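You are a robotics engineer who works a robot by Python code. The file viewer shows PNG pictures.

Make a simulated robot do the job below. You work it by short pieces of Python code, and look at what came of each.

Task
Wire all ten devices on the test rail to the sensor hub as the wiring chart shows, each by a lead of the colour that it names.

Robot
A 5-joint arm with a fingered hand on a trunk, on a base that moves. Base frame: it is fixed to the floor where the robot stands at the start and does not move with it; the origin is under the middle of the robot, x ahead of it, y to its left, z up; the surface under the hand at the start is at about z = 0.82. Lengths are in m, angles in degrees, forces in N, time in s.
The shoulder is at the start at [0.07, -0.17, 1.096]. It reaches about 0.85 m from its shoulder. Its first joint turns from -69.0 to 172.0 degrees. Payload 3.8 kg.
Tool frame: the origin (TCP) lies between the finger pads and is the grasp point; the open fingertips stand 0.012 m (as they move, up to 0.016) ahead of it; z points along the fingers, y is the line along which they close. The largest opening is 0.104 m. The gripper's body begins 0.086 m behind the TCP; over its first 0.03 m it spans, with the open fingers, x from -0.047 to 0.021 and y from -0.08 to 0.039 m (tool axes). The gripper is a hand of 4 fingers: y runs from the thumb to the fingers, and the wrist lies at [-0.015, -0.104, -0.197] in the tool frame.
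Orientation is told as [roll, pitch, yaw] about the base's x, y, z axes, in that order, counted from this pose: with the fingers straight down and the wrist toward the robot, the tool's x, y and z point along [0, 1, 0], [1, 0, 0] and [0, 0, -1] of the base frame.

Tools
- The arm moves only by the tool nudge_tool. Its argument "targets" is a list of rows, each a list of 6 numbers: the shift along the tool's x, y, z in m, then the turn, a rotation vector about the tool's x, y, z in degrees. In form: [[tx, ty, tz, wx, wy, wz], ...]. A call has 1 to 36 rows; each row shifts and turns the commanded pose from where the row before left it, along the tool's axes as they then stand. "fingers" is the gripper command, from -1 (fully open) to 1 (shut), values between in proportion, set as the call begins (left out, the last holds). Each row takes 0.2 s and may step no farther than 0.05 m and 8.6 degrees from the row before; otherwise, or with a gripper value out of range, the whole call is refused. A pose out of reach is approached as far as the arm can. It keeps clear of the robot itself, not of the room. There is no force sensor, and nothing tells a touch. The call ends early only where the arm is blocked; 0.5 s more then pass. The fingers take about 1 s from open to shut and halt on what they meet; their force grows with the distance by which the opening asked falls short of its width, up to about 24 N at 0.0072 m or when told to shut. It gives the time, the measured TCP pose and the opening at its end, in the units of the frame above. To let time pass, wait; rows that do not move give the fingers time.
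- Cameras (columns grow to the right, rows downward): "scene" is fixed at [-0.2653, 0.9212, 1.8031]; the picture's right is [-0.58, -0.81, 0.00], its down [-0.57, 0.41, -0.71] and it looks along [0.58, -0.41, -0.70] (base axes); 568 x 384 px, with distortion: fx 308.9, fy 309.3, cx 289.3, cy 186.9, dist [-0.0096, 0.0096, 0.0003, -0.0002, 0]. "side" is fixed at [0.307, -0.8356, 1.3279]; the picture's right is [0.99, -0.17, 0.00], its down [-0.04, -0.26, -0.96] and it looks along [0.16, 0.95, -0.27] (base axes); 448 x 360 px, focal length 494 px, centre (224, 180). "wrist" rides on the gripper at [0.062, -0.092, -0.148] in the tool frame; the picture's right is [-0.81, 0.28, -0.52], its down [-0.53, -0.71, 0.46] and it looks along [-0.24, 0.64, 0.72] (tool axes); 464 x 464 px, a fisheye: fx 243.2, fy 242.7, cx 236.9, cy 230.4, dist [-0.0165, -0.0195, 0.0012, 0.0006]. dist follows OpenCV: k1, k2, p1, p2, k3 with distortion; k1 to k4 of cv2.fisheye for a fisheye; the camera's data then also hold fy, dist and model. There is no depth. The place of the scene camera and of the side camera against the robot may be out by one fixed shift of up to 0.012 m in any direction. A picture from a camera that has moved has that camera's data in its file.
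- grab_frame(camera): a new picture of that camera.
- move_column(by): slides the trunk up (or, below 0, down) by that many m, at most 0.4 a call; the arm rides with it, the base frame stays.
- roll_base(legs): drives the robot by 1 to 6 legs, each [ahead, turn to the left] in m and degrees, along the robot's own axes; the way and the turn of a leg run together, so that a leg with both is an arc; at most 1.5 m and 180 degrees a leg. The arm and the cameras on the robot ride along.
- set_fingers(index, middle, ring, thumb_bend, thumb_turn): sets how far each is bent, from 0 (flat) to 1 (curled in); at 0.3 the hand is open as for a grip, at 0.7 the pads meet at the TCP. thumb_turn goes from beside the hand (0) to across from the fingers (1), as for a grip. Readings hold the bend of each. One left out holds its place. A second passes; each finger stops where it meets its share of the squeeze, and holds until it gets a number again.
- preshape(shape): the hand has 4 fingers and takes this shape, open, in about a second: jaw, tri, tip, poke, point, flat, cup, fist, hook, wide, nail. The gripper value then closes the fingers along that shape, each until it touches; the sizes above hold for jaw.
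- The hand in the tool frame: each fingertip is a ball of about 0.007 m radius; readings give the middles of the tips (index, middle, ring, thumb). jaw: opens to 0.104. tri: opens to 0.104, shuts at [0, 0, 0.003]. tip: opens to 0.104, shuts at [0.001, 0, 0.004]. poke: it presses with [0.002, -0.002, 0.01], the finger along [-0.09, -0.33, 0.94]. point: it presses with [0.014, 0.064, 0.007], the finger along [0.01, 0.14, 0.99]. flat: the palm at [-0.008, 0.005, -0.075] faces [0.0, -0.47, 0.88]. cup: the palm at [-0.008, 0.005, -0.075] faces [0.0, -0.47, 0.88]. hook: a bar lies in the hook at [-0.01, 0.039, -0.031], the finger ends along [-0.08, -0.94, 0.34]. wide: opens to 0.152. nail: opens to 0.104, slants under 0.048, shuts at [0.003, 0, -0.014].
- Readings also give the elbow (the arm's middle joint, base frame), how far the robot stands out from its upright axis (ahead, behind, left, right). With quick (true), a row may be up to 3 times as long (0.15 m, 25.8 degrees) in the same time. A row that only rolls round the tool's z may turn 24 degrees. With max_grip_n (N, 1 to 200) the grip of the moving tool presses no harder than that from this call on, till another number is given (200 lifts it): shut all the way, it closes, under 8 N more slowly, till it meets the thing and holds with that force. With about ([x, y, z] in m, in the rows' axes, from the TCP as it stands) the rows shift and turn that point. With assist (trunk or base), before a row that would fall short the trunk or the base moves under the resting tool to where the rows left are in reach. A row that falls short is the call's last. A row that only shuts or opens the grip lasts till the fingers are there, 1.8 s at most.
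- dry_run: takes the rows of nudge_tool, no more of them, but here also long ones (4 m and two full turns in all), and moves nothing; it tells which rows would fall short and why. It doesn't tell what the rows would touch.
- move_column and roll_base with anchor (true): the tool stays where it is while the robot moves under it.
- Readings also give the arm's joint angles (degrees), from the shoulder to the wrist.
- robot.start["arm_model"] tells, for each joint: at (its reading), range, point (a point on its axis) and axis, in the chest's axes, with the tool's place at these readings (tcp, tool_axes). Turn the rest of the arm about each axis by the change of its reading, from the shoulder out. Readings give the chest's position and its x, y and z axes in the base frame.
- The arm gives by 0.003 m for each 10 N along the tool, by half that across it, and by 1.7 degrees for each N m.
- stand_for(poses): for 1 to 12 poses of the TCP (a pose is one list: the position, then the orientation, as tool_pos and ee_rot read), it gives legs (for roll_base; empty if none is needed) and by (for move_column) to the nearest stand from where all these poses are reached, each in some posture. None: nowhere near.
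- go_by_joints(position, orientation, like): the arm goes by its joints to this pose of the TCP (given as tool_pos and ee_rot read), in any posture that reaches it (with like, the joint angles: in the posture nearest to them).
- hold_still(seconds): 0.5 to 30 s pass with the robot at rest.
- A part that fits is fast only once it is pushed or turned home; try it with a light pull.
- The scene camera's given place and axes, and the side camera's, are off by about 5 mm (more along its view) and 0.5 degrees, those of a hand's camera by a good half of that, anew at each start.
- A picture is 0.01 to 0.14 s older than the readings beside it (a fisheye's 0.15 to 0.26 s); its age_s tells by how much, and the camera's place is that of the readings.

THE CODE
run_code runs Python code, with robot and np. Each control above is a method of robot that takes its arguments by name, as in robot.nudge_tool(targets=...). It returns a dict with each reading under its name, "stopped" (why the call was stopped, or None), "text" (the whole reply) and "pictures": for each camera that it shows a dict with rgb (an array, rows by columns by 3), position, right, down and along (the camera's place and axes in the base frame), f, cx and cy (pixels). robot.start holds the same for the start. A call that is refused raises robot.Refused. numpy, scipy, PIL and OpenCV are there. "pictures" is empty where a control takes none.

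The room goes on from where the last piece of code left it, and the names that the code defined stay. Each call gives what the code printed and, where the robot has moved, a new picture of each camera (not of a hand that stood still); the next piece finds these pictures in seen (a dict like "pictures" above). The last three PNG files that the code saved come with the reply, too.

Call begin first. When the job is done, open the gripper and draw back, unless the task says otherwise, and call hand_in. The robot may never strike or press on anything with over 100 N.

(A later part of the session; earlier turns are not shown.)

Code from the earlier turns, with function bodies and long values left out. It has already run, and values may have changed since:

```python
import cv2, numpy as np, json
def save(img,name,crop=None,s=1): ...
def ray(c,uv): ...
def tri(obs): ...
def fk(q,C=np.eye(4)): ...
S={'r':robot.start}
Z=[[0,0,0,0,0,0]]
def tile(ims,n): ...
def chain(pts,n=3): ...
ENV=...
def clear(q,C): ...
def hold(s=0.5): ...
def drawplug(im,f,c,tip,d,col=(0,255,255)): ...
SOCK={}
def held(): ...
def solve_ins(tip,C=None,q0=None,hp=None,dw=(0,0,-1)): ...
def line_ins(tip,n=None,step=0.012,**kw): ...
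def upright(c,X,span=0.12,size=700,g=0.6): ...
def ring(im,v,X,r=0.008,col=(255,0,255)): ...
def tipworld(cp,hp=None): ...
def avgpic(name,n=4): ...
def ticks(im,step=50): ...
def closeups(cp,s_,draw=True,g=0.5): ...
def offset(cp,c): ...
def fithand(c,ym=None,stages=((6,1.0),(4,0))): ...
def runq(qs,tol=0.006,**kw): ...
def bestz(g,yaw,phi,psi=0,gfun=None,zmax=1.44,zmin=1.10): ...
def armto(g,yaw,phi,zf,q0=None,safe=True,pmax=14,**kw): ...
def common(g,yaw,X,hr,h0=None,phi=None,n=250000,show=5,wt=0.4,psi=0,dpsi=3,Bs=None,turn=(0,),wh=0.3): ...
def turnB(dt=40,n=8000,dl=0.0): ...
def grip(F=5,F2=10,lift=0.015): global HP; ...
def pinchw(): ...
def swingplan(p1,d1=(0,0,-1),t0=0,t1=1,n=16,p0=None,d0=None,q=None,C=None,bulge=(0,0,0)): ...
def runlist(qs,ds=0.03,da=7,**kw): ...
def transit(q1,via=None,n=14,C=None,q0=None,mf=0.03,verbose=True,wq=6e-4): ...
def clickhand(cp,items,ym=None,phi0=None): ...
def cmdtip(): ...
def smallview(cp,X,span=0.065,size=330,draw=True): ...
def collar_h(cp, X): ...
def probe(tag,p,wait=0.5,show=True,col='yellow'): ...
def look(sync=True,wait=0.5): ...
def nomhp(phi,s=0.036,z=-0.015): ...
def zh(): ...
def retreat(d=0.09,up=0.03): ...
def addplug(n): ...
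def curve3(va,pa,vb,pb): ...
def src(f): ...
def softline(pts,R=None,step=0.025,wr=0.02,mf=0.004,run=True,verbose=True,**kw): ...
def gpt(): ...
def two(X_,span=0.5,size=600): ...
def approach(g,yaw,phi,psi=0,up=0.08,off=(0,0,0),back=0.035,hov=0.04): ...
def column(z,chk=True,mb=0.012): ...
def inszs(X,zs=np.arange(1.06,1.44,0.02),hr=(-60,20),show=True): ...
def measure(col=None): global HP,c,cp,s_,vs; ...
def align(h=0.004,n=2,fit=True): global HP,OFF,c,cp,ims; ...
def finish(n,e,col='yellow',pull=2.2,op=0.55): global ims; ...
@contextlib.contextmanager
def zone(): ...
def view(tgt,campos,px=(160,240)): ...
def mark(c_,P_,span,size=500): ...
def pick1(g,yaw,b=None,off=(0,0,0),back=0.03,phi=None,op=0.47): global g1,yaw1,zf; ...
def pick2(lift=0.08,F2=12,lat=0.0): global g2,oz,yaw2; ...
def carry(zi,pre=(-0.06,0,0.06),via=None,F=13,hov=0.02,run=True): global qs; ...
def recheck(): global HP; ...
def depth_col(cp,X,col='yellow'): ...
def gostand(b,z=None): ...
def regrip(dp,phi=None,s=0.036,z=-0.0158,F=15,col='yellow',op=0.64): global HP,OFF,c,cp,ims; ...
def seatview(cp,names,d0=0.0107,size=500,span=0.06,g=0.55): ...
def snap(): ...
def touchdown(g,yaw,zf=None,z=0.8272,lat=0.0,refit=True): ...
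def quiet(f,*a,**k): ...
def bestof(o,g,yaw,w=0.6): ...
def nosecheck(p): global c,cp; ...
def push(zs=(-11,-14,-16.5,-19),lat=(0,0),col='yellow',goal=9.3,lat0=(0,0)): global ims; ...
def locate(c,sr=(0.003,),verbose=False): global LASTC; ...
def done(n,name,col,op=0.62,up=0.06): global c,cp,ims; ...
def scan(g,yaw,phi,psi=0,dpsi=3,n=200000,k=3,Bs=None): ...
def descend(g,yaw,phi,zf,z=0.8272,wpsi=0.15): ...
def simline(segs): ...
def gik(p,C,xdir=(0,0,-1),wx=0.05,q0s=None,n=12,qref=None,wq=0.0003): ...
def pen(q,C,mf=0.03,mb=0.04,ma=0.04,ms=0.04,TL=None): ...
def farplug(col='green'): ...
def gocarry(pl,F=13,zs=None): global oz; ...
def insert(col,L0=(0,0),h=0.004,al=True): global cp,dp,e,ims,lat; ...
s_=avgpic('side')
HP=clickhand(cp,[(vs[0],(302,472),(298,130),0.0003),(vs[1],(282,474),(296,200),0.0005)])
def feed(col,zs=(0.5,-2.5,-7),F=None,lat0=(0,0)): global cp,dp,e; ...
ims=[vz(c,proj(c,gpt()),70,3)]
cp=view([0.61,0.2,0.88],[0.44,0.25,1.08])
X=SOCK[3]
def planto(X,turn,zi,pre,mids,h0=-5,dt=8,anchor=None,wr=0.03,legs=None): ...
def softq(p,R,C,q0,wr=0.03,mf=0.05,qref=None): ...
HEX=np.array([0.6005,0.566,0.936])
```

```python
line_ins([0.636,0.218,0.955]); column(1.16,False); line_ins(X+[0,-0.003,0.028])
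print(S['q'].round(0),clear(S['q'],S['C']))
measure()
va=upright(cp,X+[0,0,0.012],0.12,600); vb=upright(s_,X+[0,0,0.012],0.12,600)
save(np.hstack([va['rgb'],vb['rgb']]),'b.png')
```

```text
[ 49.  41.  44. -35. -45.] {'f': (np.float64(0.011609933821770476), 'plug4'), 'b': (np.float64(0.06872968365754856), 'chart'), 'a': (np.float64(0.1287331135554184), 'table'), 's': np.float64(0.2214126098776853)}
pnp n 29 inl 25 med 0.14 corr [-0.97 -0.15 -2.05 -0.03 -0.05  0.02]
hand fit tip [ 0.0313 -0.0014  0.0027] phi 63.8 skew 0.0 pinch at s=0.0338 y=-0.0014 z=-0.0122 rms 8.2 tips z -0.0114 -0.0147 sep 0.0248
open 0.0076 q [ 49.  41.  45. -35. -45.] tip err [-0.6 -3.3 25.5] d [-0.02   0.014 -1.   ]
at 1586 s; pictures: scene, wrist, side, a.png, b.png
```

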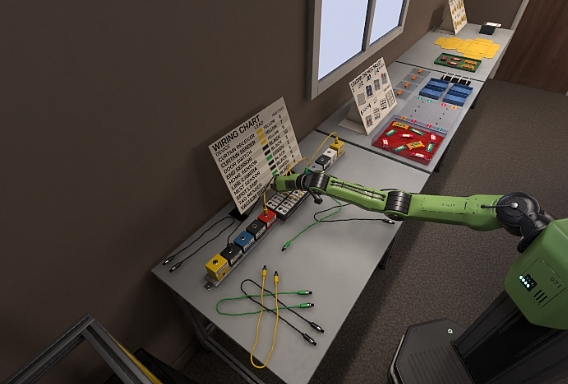

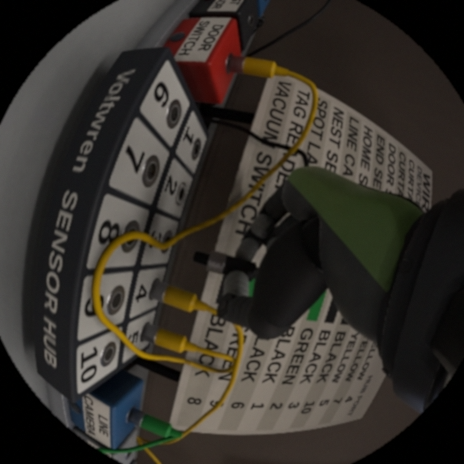

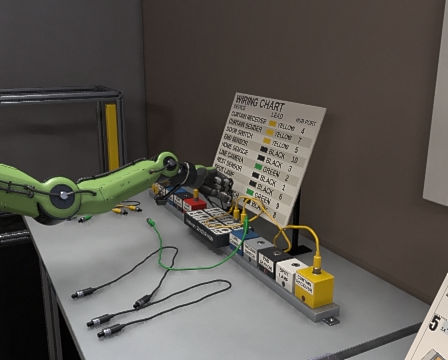

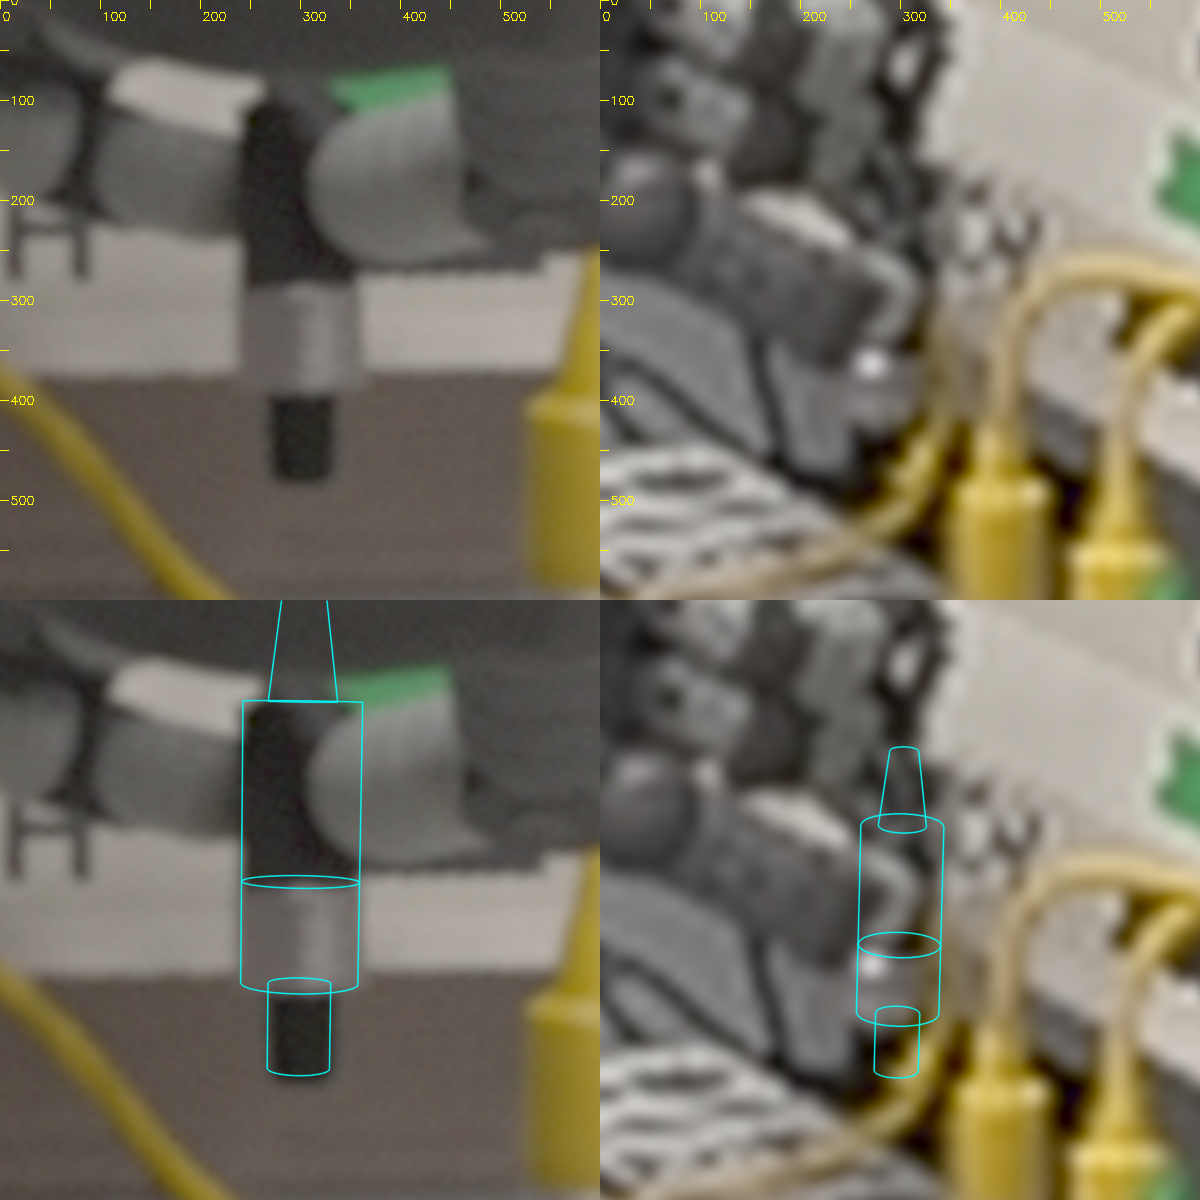

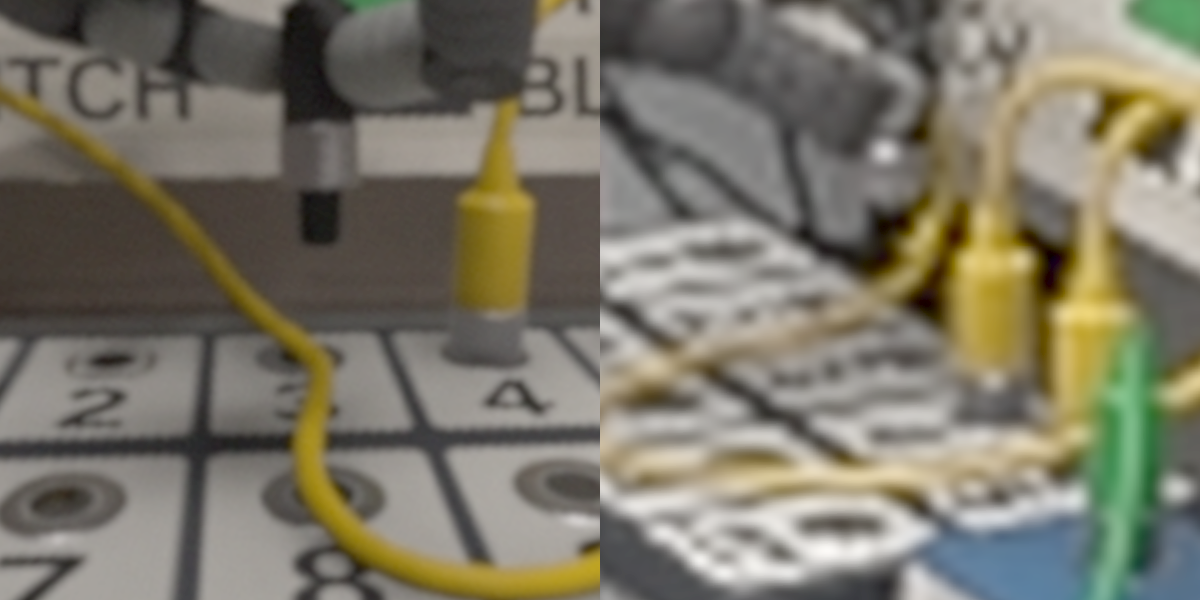

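```python
pa=np.array([(100,150),(150,190),(200,250),(240,295),(275,325),(305,348),(322,375),(315,415),(310,470),(335,525)],float)
pb=np.array([(345,150),(342,210),(312,268),(260,305),(180,332),(100,360),(30,388),(0,410)],float)
ca=chain(pa,10); 
for p in pb[1:]:
    db=ray(vb,p); da=ray(va,ca); n=np.cross(da,db); dist=(n@(vb['position']-va['position']))/np.linalg.norm(n,axis=1)
    ks=np.where(np.sign(dist[:-1])!=np.sign(dist[1:]))[0]
    print(p,[(ca[k].round(0),((tri([(va,ca[k]),(vb,p)])[0]-X)*1000).round(1)) for k in ks])
print(cp['position'])
```

```text
[342. 210.] [(array([185., 232.]), array([22.9, 23.8, 20.4]))]
[312. 268.] [(array([228., 282.]), array([10.7, 14.5, 12.7]))]
[260. 305.] [(array([268., 319.]), array([-5.5,  6.6, 10. ]))]
[180. 332.] [(array([312., 359.]), array([-27.3,  -0.4,  10.2]))]
[100. 360.] [(array([314., 420.]), array([-44.7,   0.5,   7. ]))]
[ 30. 388.] [(array([320., 492.]), array([-60. ,   0.9,   3.6]))]
[  0. 410.] []
[0.4609 0.2292 0.9428]
at 1586 s; pictures: none, as the robot has not moved
```

```python
s_=avgpic('side',8)
v=upright(s_,X+[0,-0.02,0.025],0.09,900,0.75); im=v['rgb'].copy(); t,d=tipworld(cp)
drawplug(im,lambda x:x,v,t,d)
for n in (4,5): drawplug(im,lambda x:x,v,SOCK[n]-[0,0,0.011],np.array([0,0,-1.]))
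save(np.hstack([ticks(v['rgb'].copy()),im]),'a.png')
```

```text
at 1586 s; pictures: a.png
```

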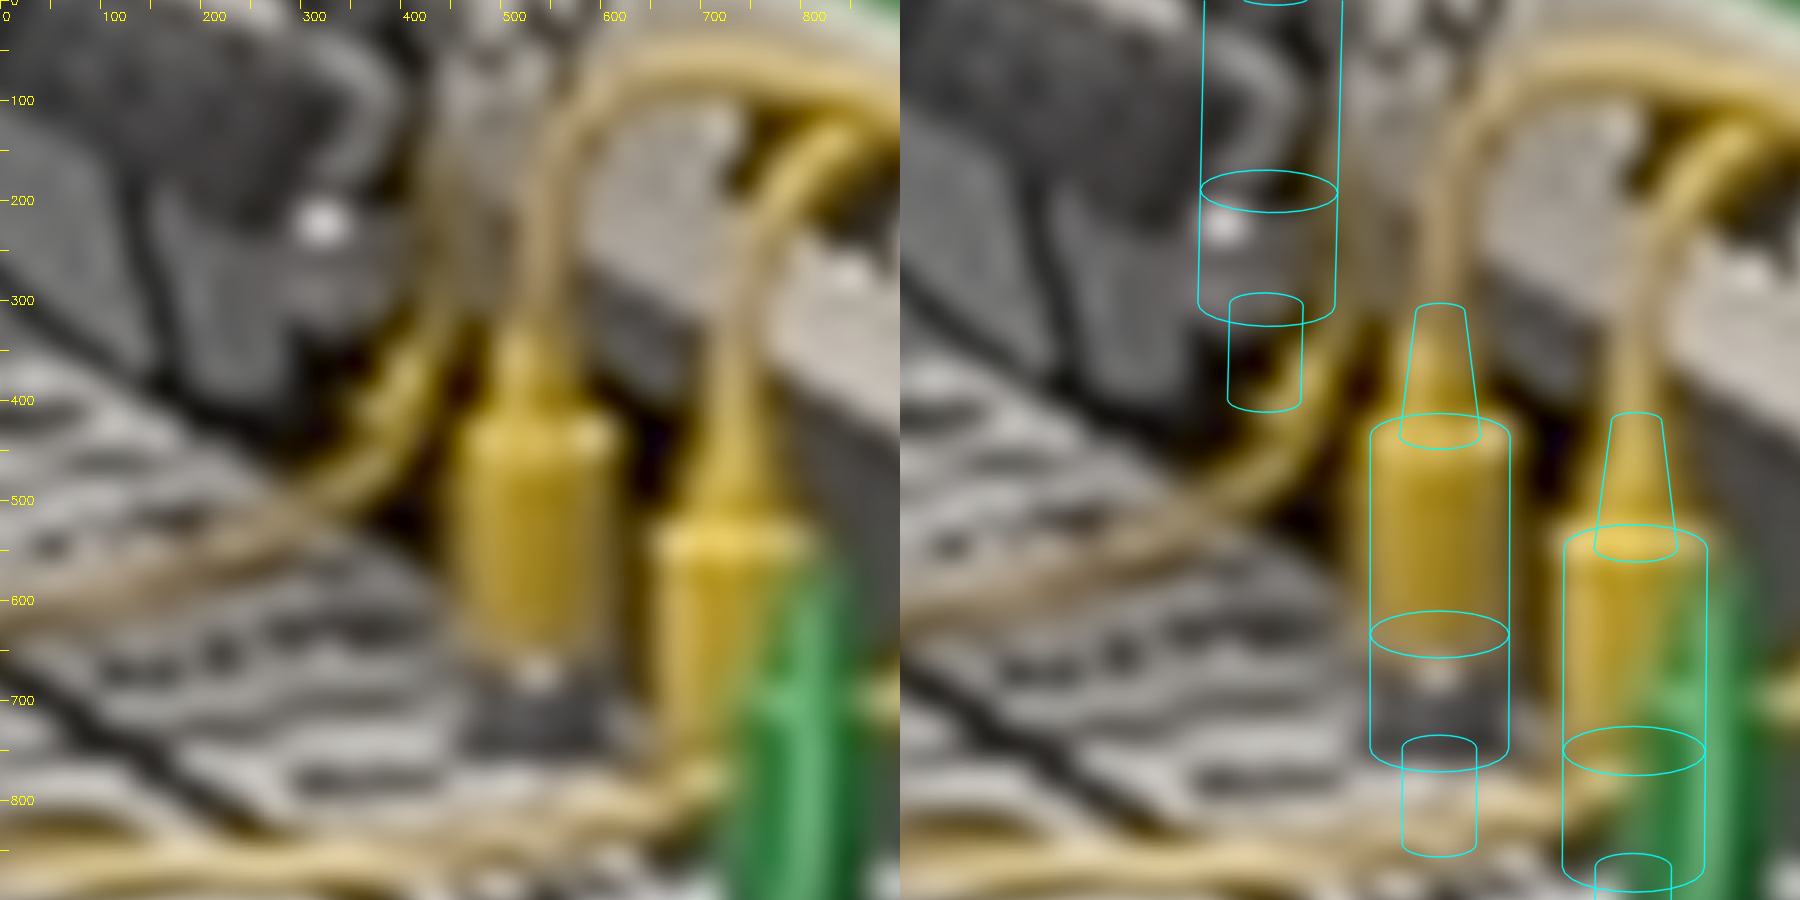

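```python
line_ins(X+[-0.028,0.0,0.036])
c=look(); cp=locate(c,verbose=True); HP,im=fithand(cp); s_=avgpic('side',8); vs,ims_=closeups(cp,s_); save(tile(ims_,2),'a.png')
```

```text
pnp n 31 inl 26 med 0.14 corr [-0.67 -0.07 -1.82  0.03 -0.07 -0.01]
hand fit tip [ 0.0313 -0.0014  0.0029] phi 62.8 skew 0.0 pinch at s=0.0341 y=-0.0014 z=-0.0127 rms 9.9 tips z -0.0114 -0.0147 sep 0.0248
at 1587 s; pictures: scene, wrist, side, a.png
```

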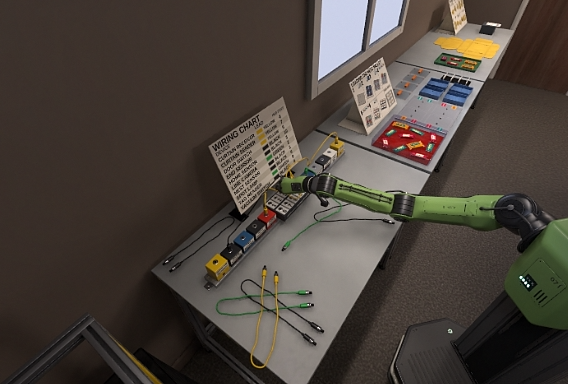

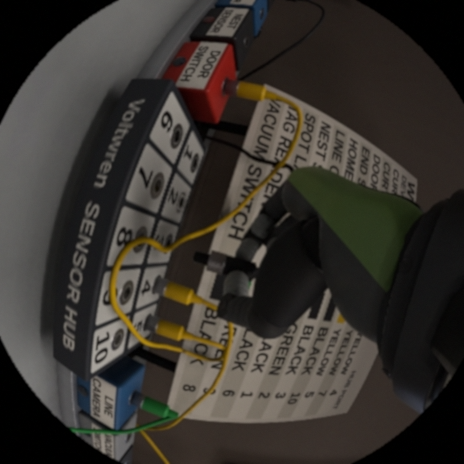

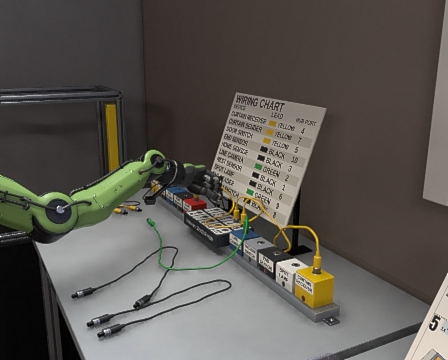

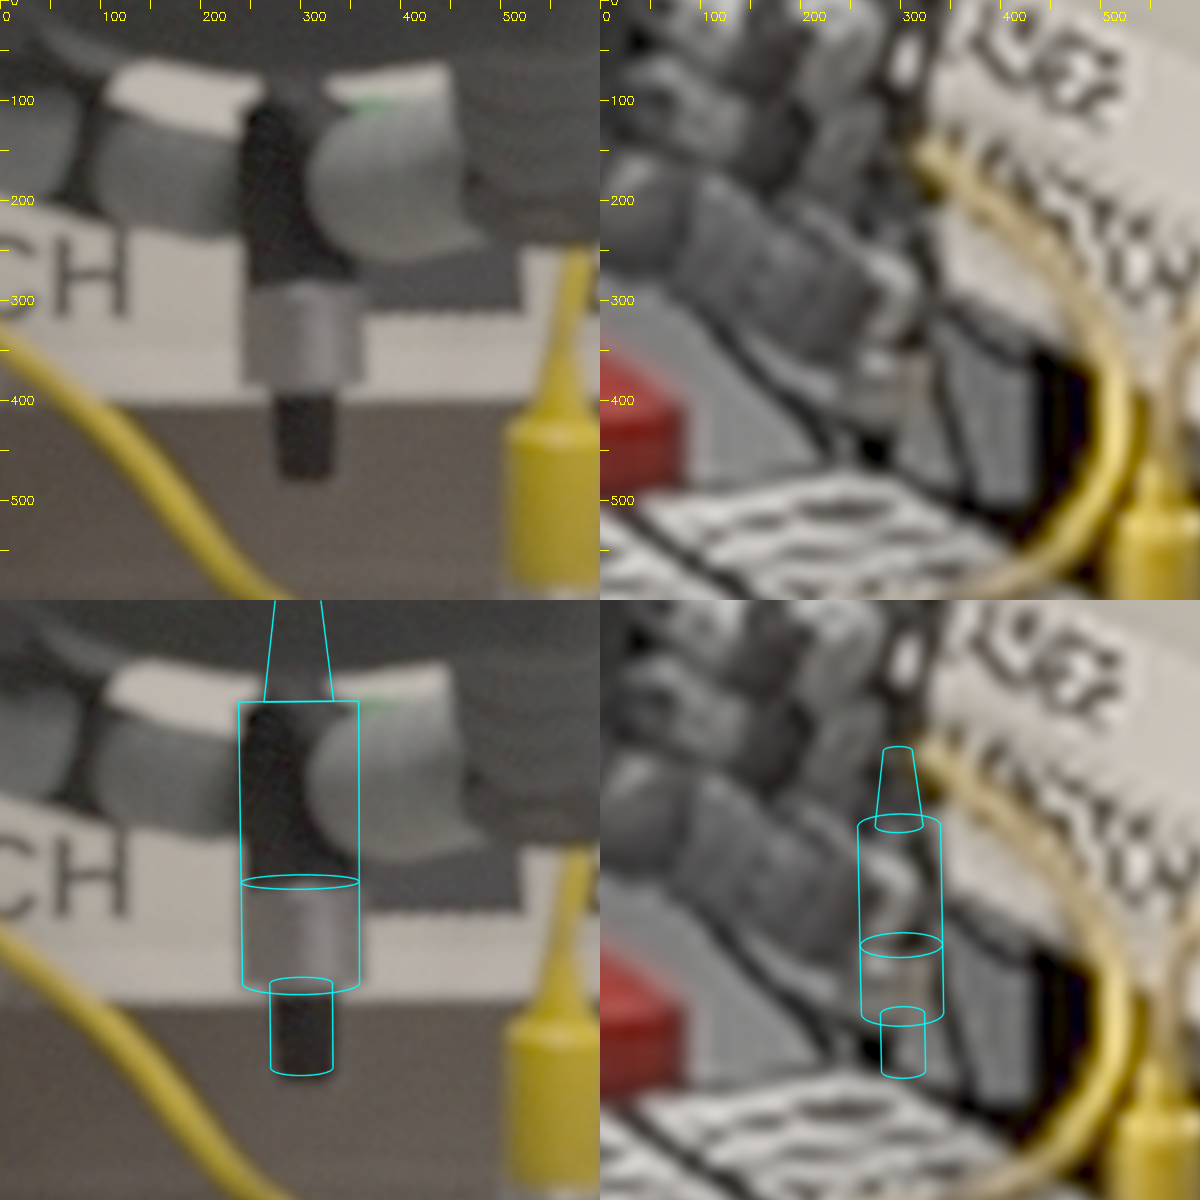

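```python
HP=clickhand(cp,[(vs[0],np.array([305.,472]),(297,190),0.0003),(vs[1],np.array([271.,465]),(296,250),0.0005)]); OFF=offset(cp,c); print(tipworld(cp),OFF)
line_ins(X+[-0.05,0.0,0.036]); print(S['q'].round(0),clear(S['q'],S['C']))
c=look(); cp=locate(c,verbose=True); s_=avgpic('side',8); vs,ims_=closeups(cp,s_); save(tile(ims_,2),'a.png')
```

```text
tip [ 0.0326 -0.0047 -0.0018] phi 69.1 skew -4.8 pinch at s=0.0340 y=-0.0018 z=-0.0139 res [-0.5 -0.1  0.2  0.4  0.6 -0.2 -0.5 -1.9  0.4  0.2]
(array([0.5986, 0.2184, 0.908 ]), array([-0.1228, -0.0132, -0.9923])) [-0.0006  0.     -0.0017]
[ 28.  46.  71. -36. -32.] {'f': (np.float64(0.051437711547491105), 'plug4'), 'b': (np.float64(0.07979152809478042), 'hub'), 'a': (np.float64(0.08176090698751026), 'table'), 's': np.float64(0.21495506849121565)}
pnp n 32 inl 25 med 0.15 corr [-0.25  0.15 -1.39 -0.04 -0.05 -0.1 ]
at 1589 s; pictures: scene, wrist, side, a.png
```

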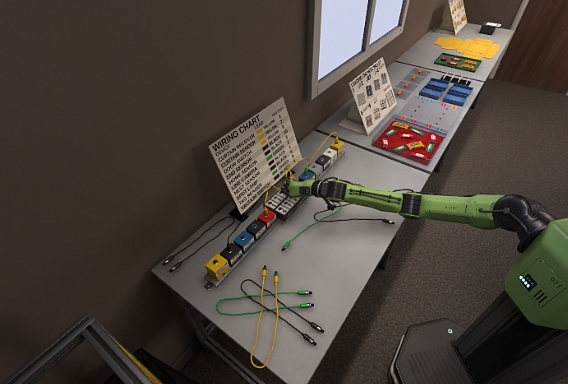

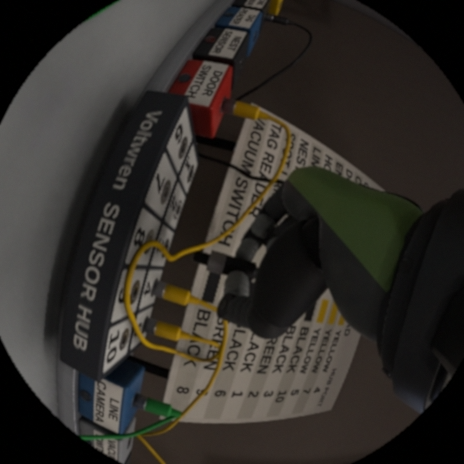

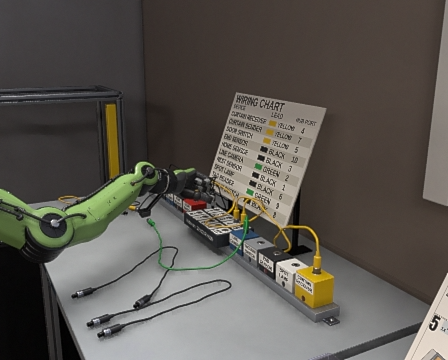

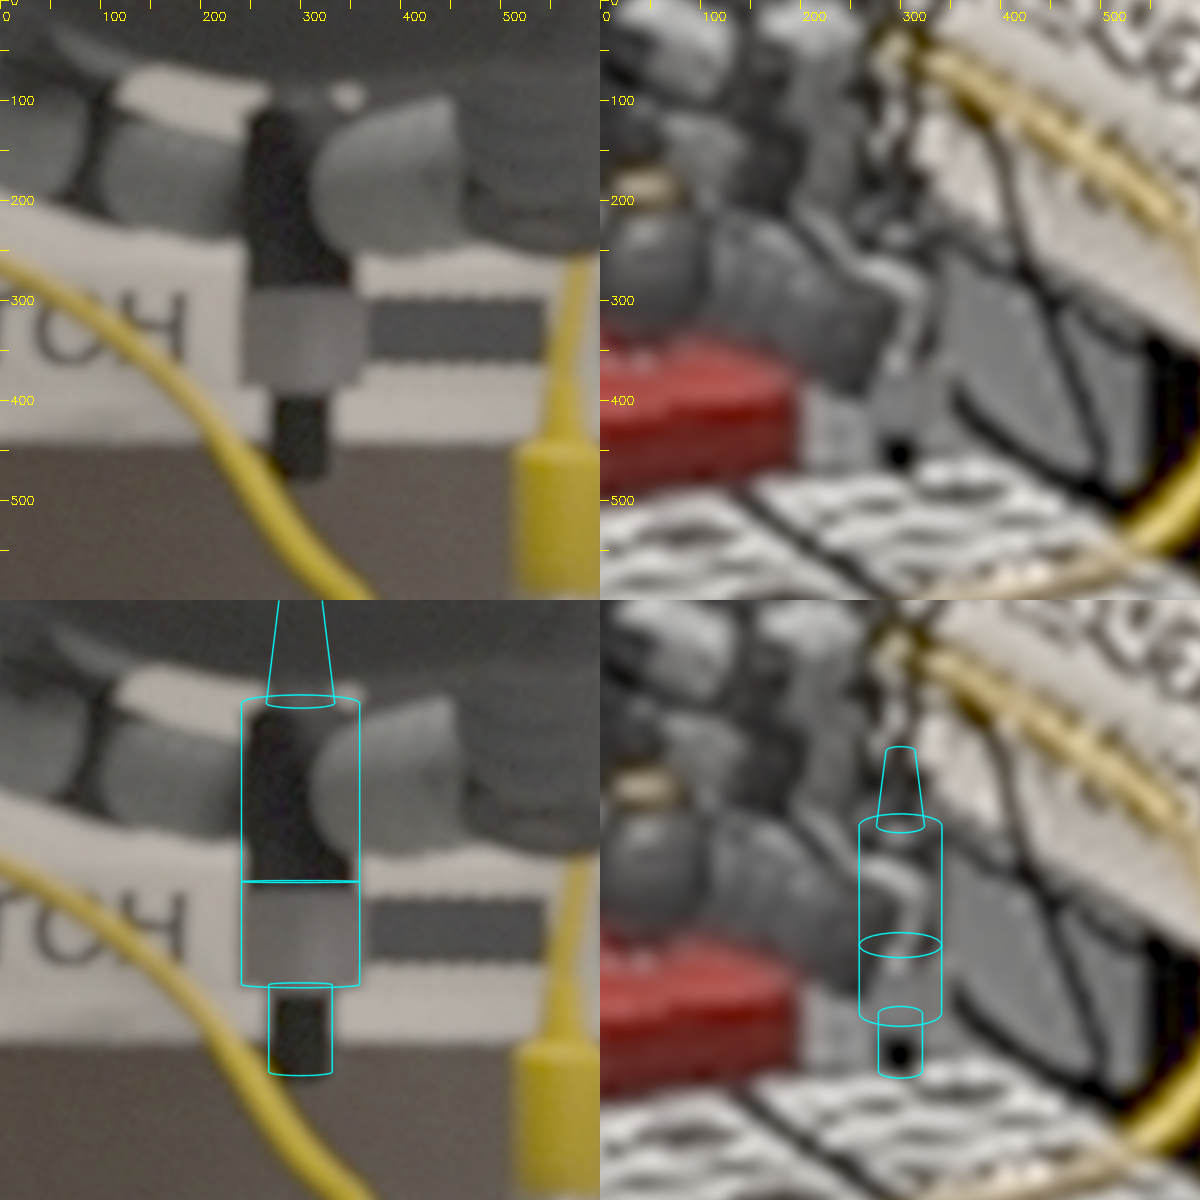

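```python
OFF=offset(cp,c)
line_ins(X+[0,-0.003,0.028]-OFF); print(S['q'].round(0),clear(S['q'],S['C']))
c=look(); cp=locate(c); OFF=offset(cp,c)
line_ins(X+[0.001,-0.003,0.005]-OFF); print(clear(S['q'],S['C'])['f'])
line_ins(X+[-0.003,0.012,0.005]-OFF,step=0.005)
line_ins(X+[0.0,0.0,0.005]-OFF,step=0.006)
c=look(False); cp=locate(c,verbose=True)
e=align(0.004,3,fit=False)
save(np.vstack([np.hstack(ims),cv2.resize(nosecheck((0,0,3)),(1152,576))]),'a.png')
```

```text
[ 42.  42.  49. -25. -42.] {'f': (np.float64(0.008715176143593255), 'plug4'), 'b': (np.float64(0.07284562751420655), 'hub'), 'a': (np.float64(0.10756766666047302), 'table'), 's': np.float64(0.2171153281052176)}
(np.float64(0.0036292629383849456), 'plug4')
pnp n 20 inl 17 med 0.12 corr [ 0.26 -0.31 -1.03 -0.08 -0.05 -0.03]
tip err [-0.4 -0.5  5. ] d [ 0.001 -0.005 -1.   ] OFF [-0.1 -0.9 -1.2]
tip err [0.1 0.8 3.7] d [-0.    -0.005 -1.   ] OFF [-0.5 -1.4 -0.2]
tip err [ 0.4 -0.5  4.2] d [ 0.    -0.005 -1.   ] OFF [-0.4 -0.6 -0.5]
hand [0.1 0.3 2.8]
wrist right [ 0.02 -1.  ]; side right [ 0.88 -0.48];
at 1598 s; pictures: scene, wrist, side, a.png
```

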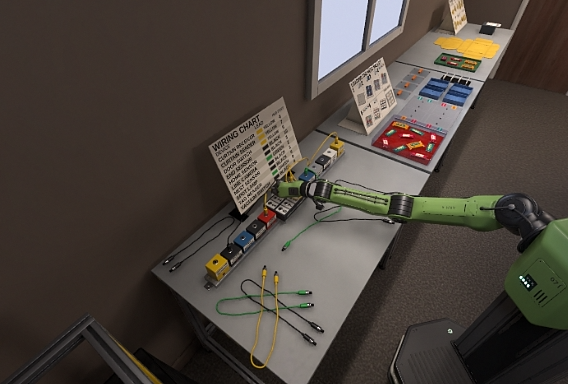

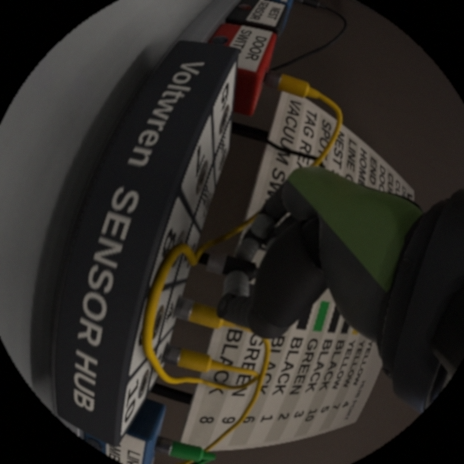

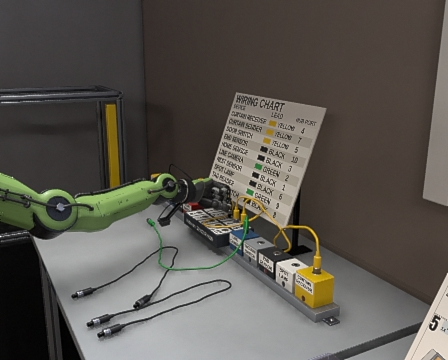

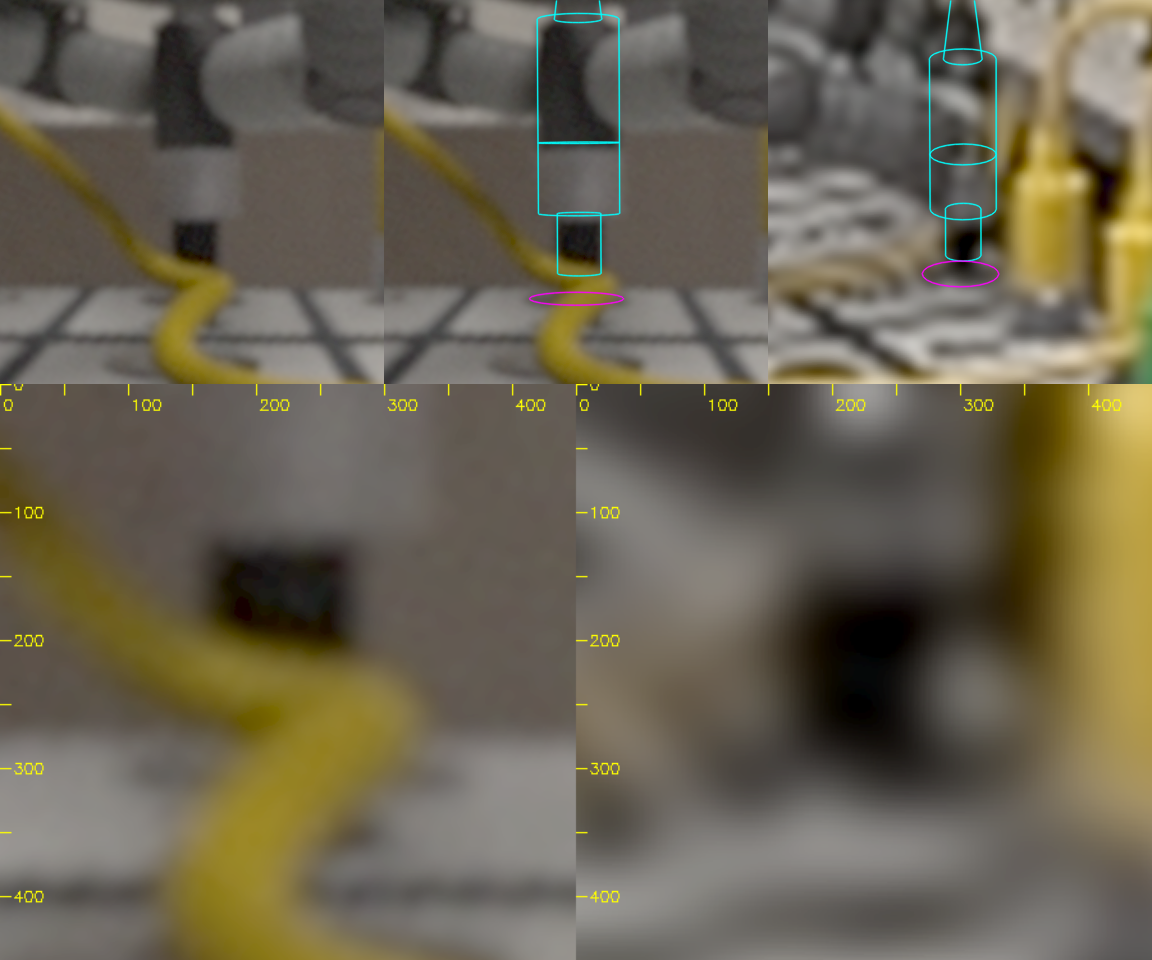

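```python
insert('black',al=False)
```

```text
in (0.0, 0.0, 0.5) hand [-0.5 -0.   0. ] depth 0.9 open 0.0075 [0.0025, 0.011, -0.0114] [0.0032, -0.0138, -0.0147]
in (0.0, 0.0, -2.5) hand [-0.1  0.1 -1.7] depth 2.2 open 0.0075 [0.0039, 0.0116, -0.0131] [0.0032, -0.0138, -0.0147]
Traceback (most recent call last):
  File "code231", line 1, in <module>
    insert('black',al=False)
    ~~~~~~^^^^^^^^^^^^^^^^^^
  File "code198", line 5, in insert
    lat=feed(col,lat0=L0)
  File "code202", line 8, in feed
    line_ins(X+np.array([lat0[0],lat0[1],2.5])/1000-OFF,tol=0.02); save(tile(ims,4),'a.png'); raise Abort('not entering')
                                                                                              ^^^^^^^^^^^^^^^^^^^^^^^^^^^
Abort: not entering
at 1601 s; pictures: scene, wrist, side, a.png
```

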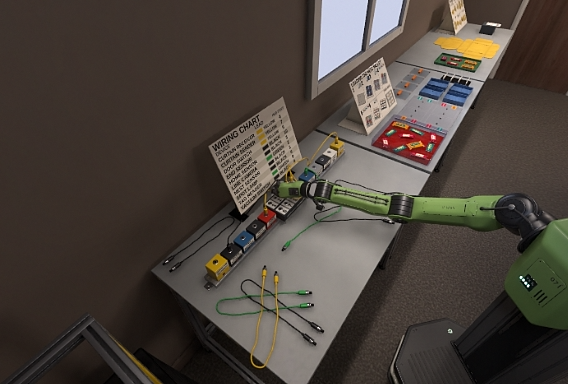

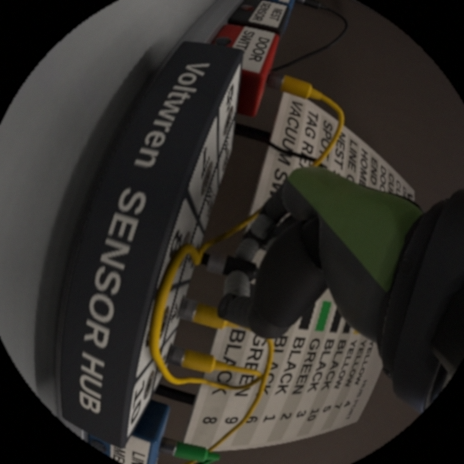

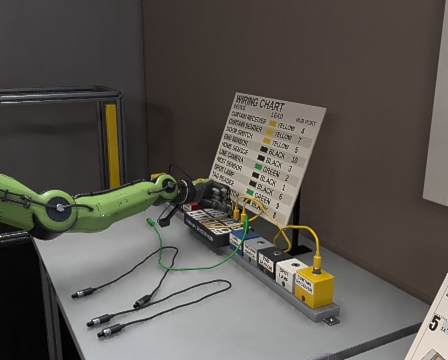

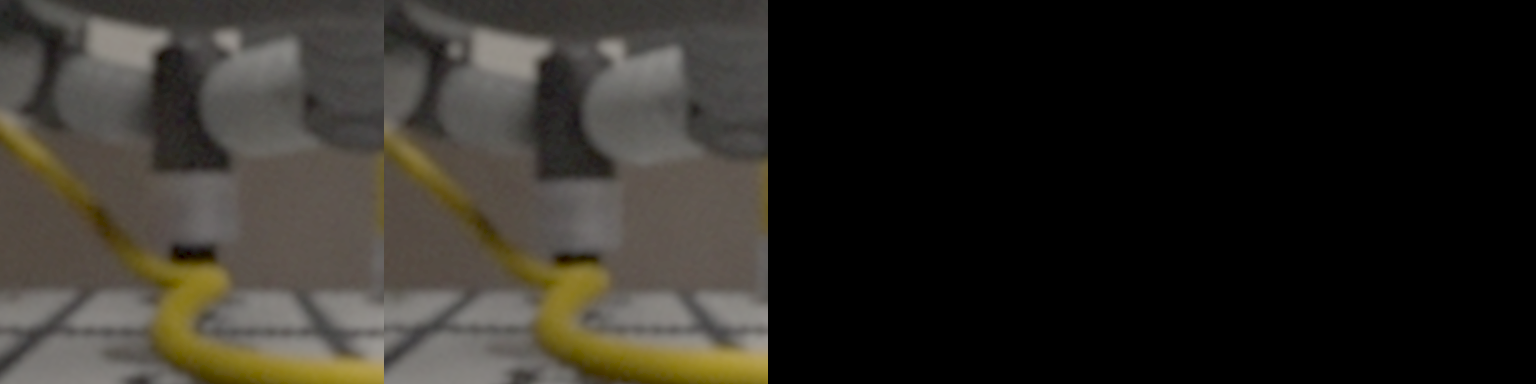

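```python
print(S['r']['fingertips'])
im=nosecheck((0,0,3.5)); s_=avgpic('side',8); vs,ims_=closeups(cp,s_)
for k in (0,1): ring(ims_[2+k],vs[k],X)
save(tile(ims_,2),'a.png'); save(im,'b.png')
```

```text
[[0.0024, 0.0097, -0.0127], [-0.0092, -0.0023, -0.0595], [-0.025, -0.0038, -0.0664], [0.0032, -0.0138, -0.0147]]
hand [-0.4  0.5  3.2]
wrist right [ 0.02 -1.  ]; side right [ 0.88 -0.48];
at 1602 s; pictures: scene, wrist, side, a.png, b.png
```

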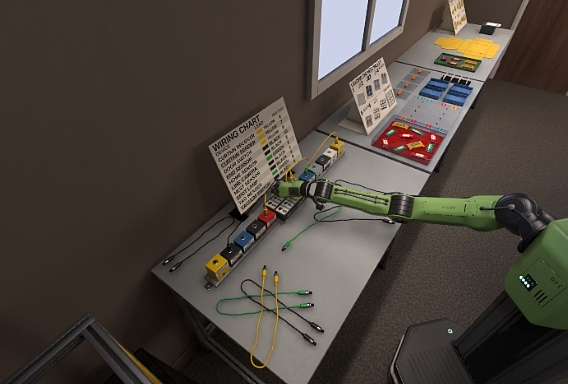

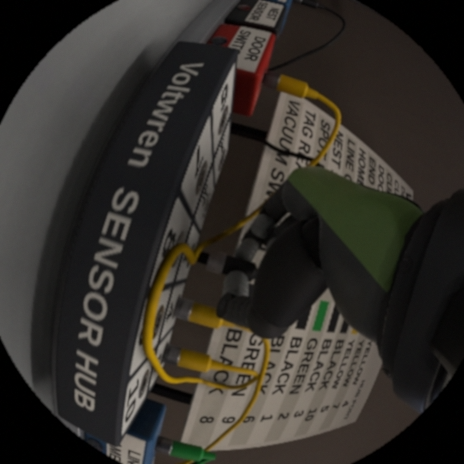

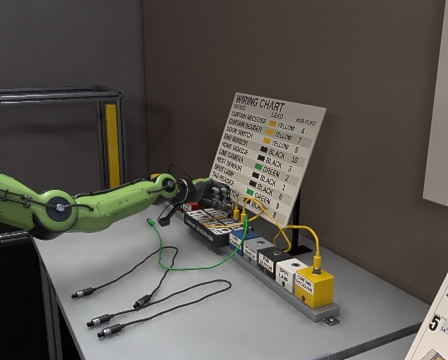

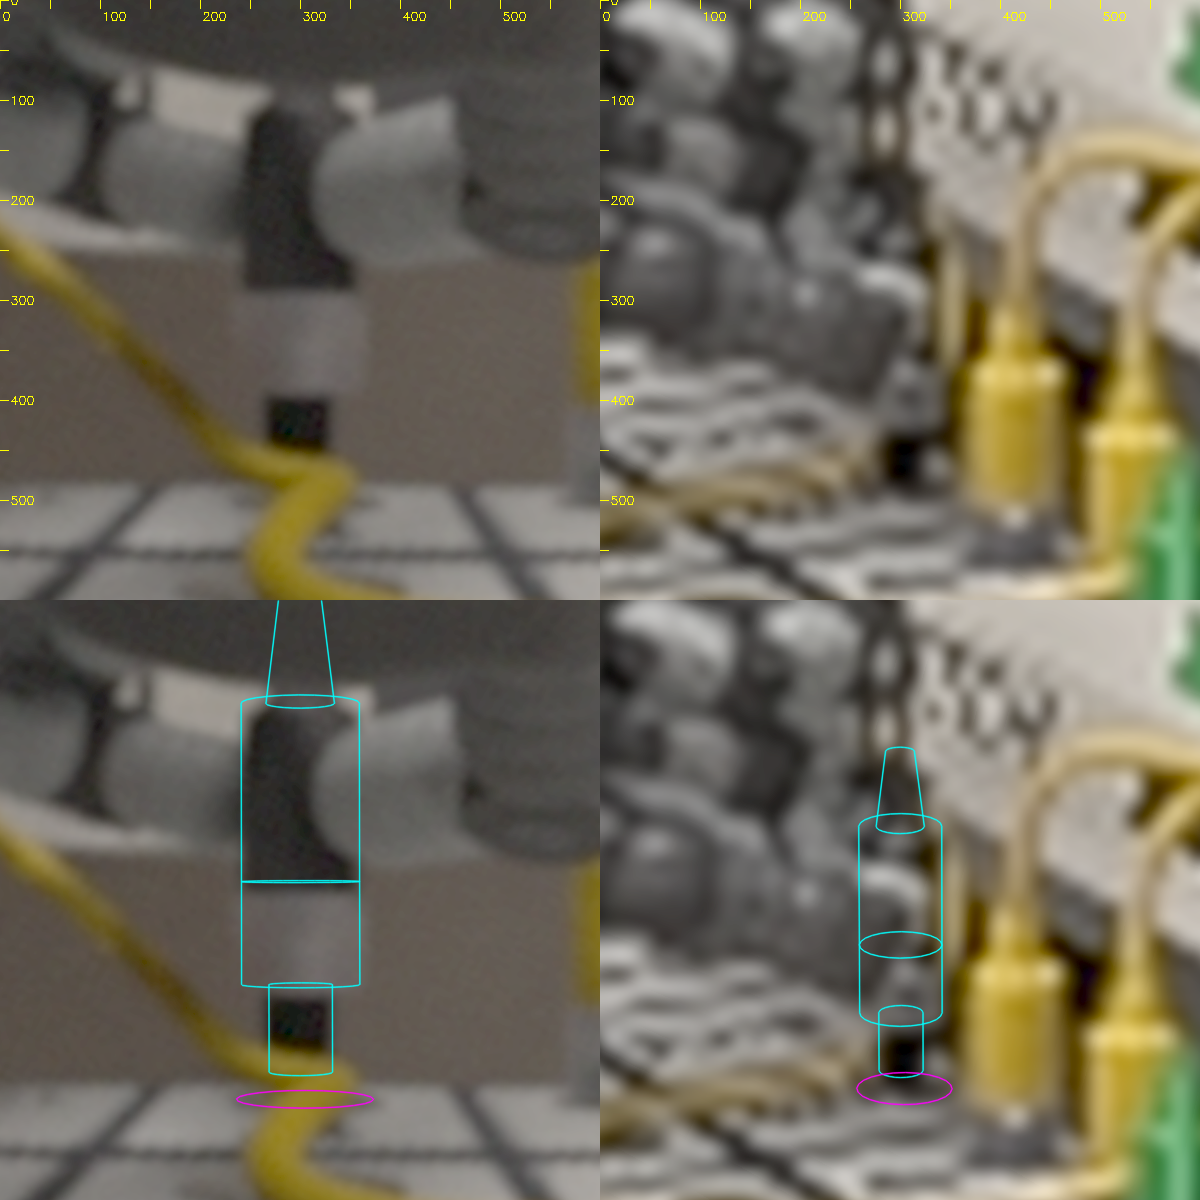

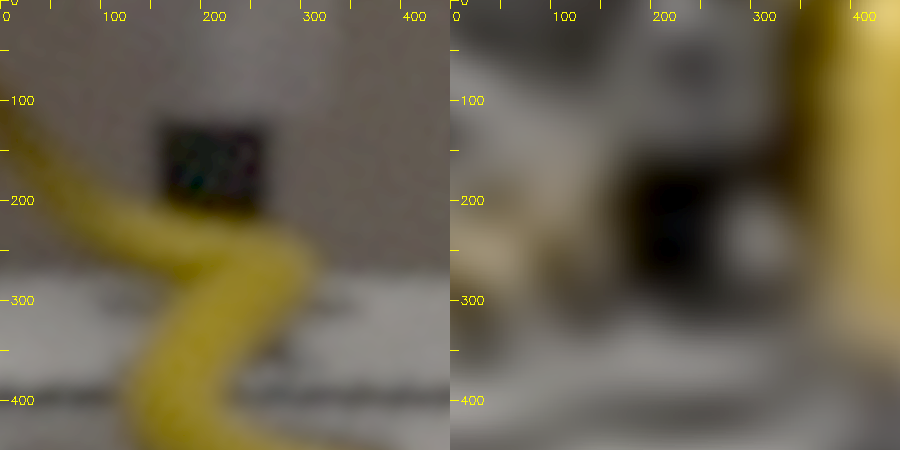

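```python
ims=[]
for p in [(0,-0.4,1.0),(0,-0.4,-1.5),(0,-0.4,-4)]:
    e,dp,cp=probe('in',p,col='black')
s_=avgpic('side',6); v=upright(s_,X+[0,0,0.025],0.1,384,0.65); drawplug(v['rgb'],lambda x:x,v,X-[0,0,dp/1000],np.array([0,0,-1.])); ims.append(v['rgb'])
save(tile(ims,4),'a.png')
```

```text
in (0, -0.4, 1.0) hand [ 0.4 -0.   0.7] depth 0.5 open 0.007 [0.0037, 0.0107, -0.0136] [0.0032, -0.0138, -0.0147]
in (0, -0.4, -1.5) hand [ 0.1  0.1 -2.4] depth 2.5 open 0.007 [0.0028, 0.0102, -0.0135] [0.0013, -0.0145, -0.0153]
in (0, -0.4, -4) hand [-0.6 -0.1 -3.3] depth 3.2 open 0.0068 [0.0028, 0.0102, -0.0135] [0.0025, -0.0129, -0.0146]
at 1606 s; pictures: scene, wrist, side, a.png
```

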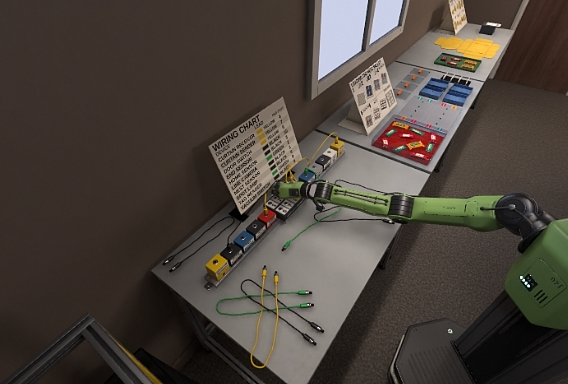

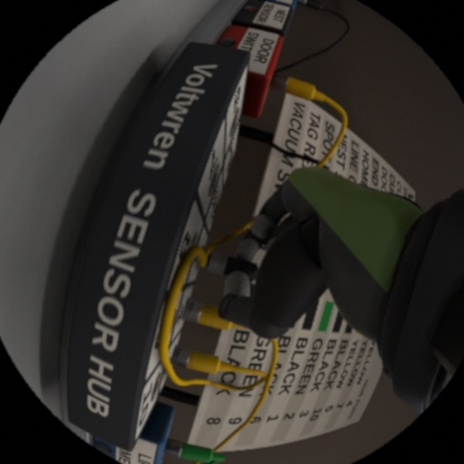

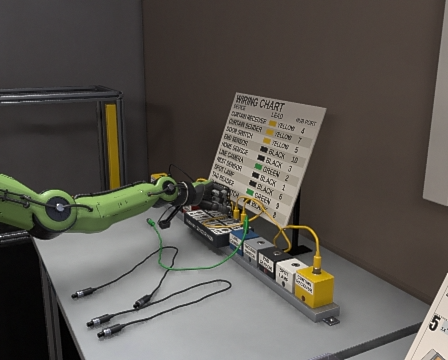

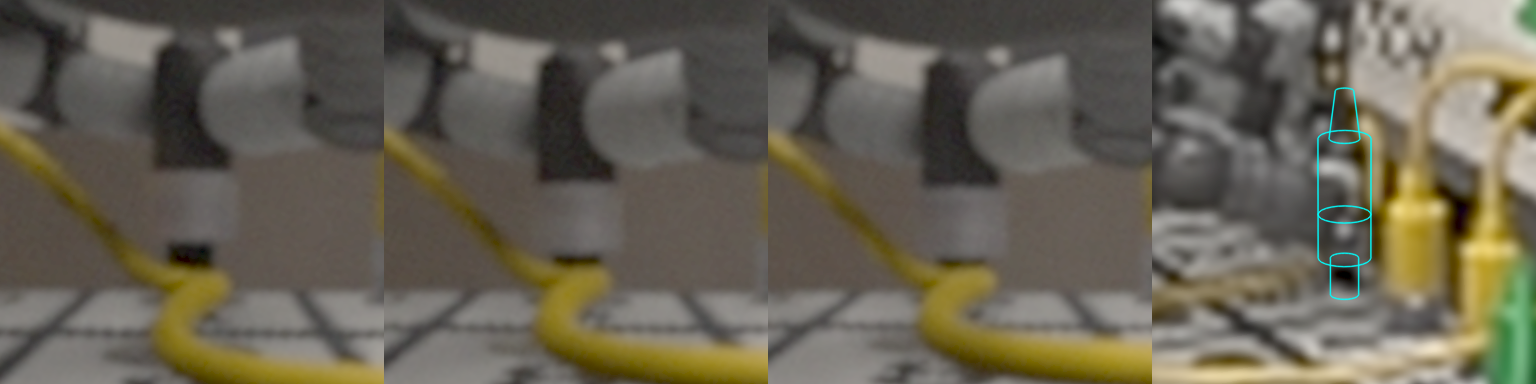

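```python
robot.nudge_tool(targets=Z,fingers=1.0,max_grip_n=15); ims=[]
for p in [(0.8,-0.4,-7),(0.8,-0.4,-10)]:
    e,dp,cp=probe('in',p,col='black')
s_=avgpic('side',6); v=upright(s_,X+[0,0,0.025],0.1,384,0.65); ims.append(v['rgb'].copy()); drawplug(v['rgb'],lambda x:x,v,X-[0,0,dp/1000],np.array([0,0,-1.])); ims.append(v['rgb'])
save(tile(ims,4),'a.png')
```

```text
in (0.8, -0.4, -7) hand [ 0.2  0.1 -5.5] depth 5.0 open 0.0061 [0.0028, 0.0102, -0.0135] [0.0025, -0.0129, -0.0146]
in (0.8, -0.4, -10) hand [ 0.3  0.2 -6.3] depth 5.6 open 0.0061 [0.0028, 0.0102, -0.0135] [0.0025, -0.0129, -0.0146]
at 1608 s; pictures: scene, wrist, side, a.png
```

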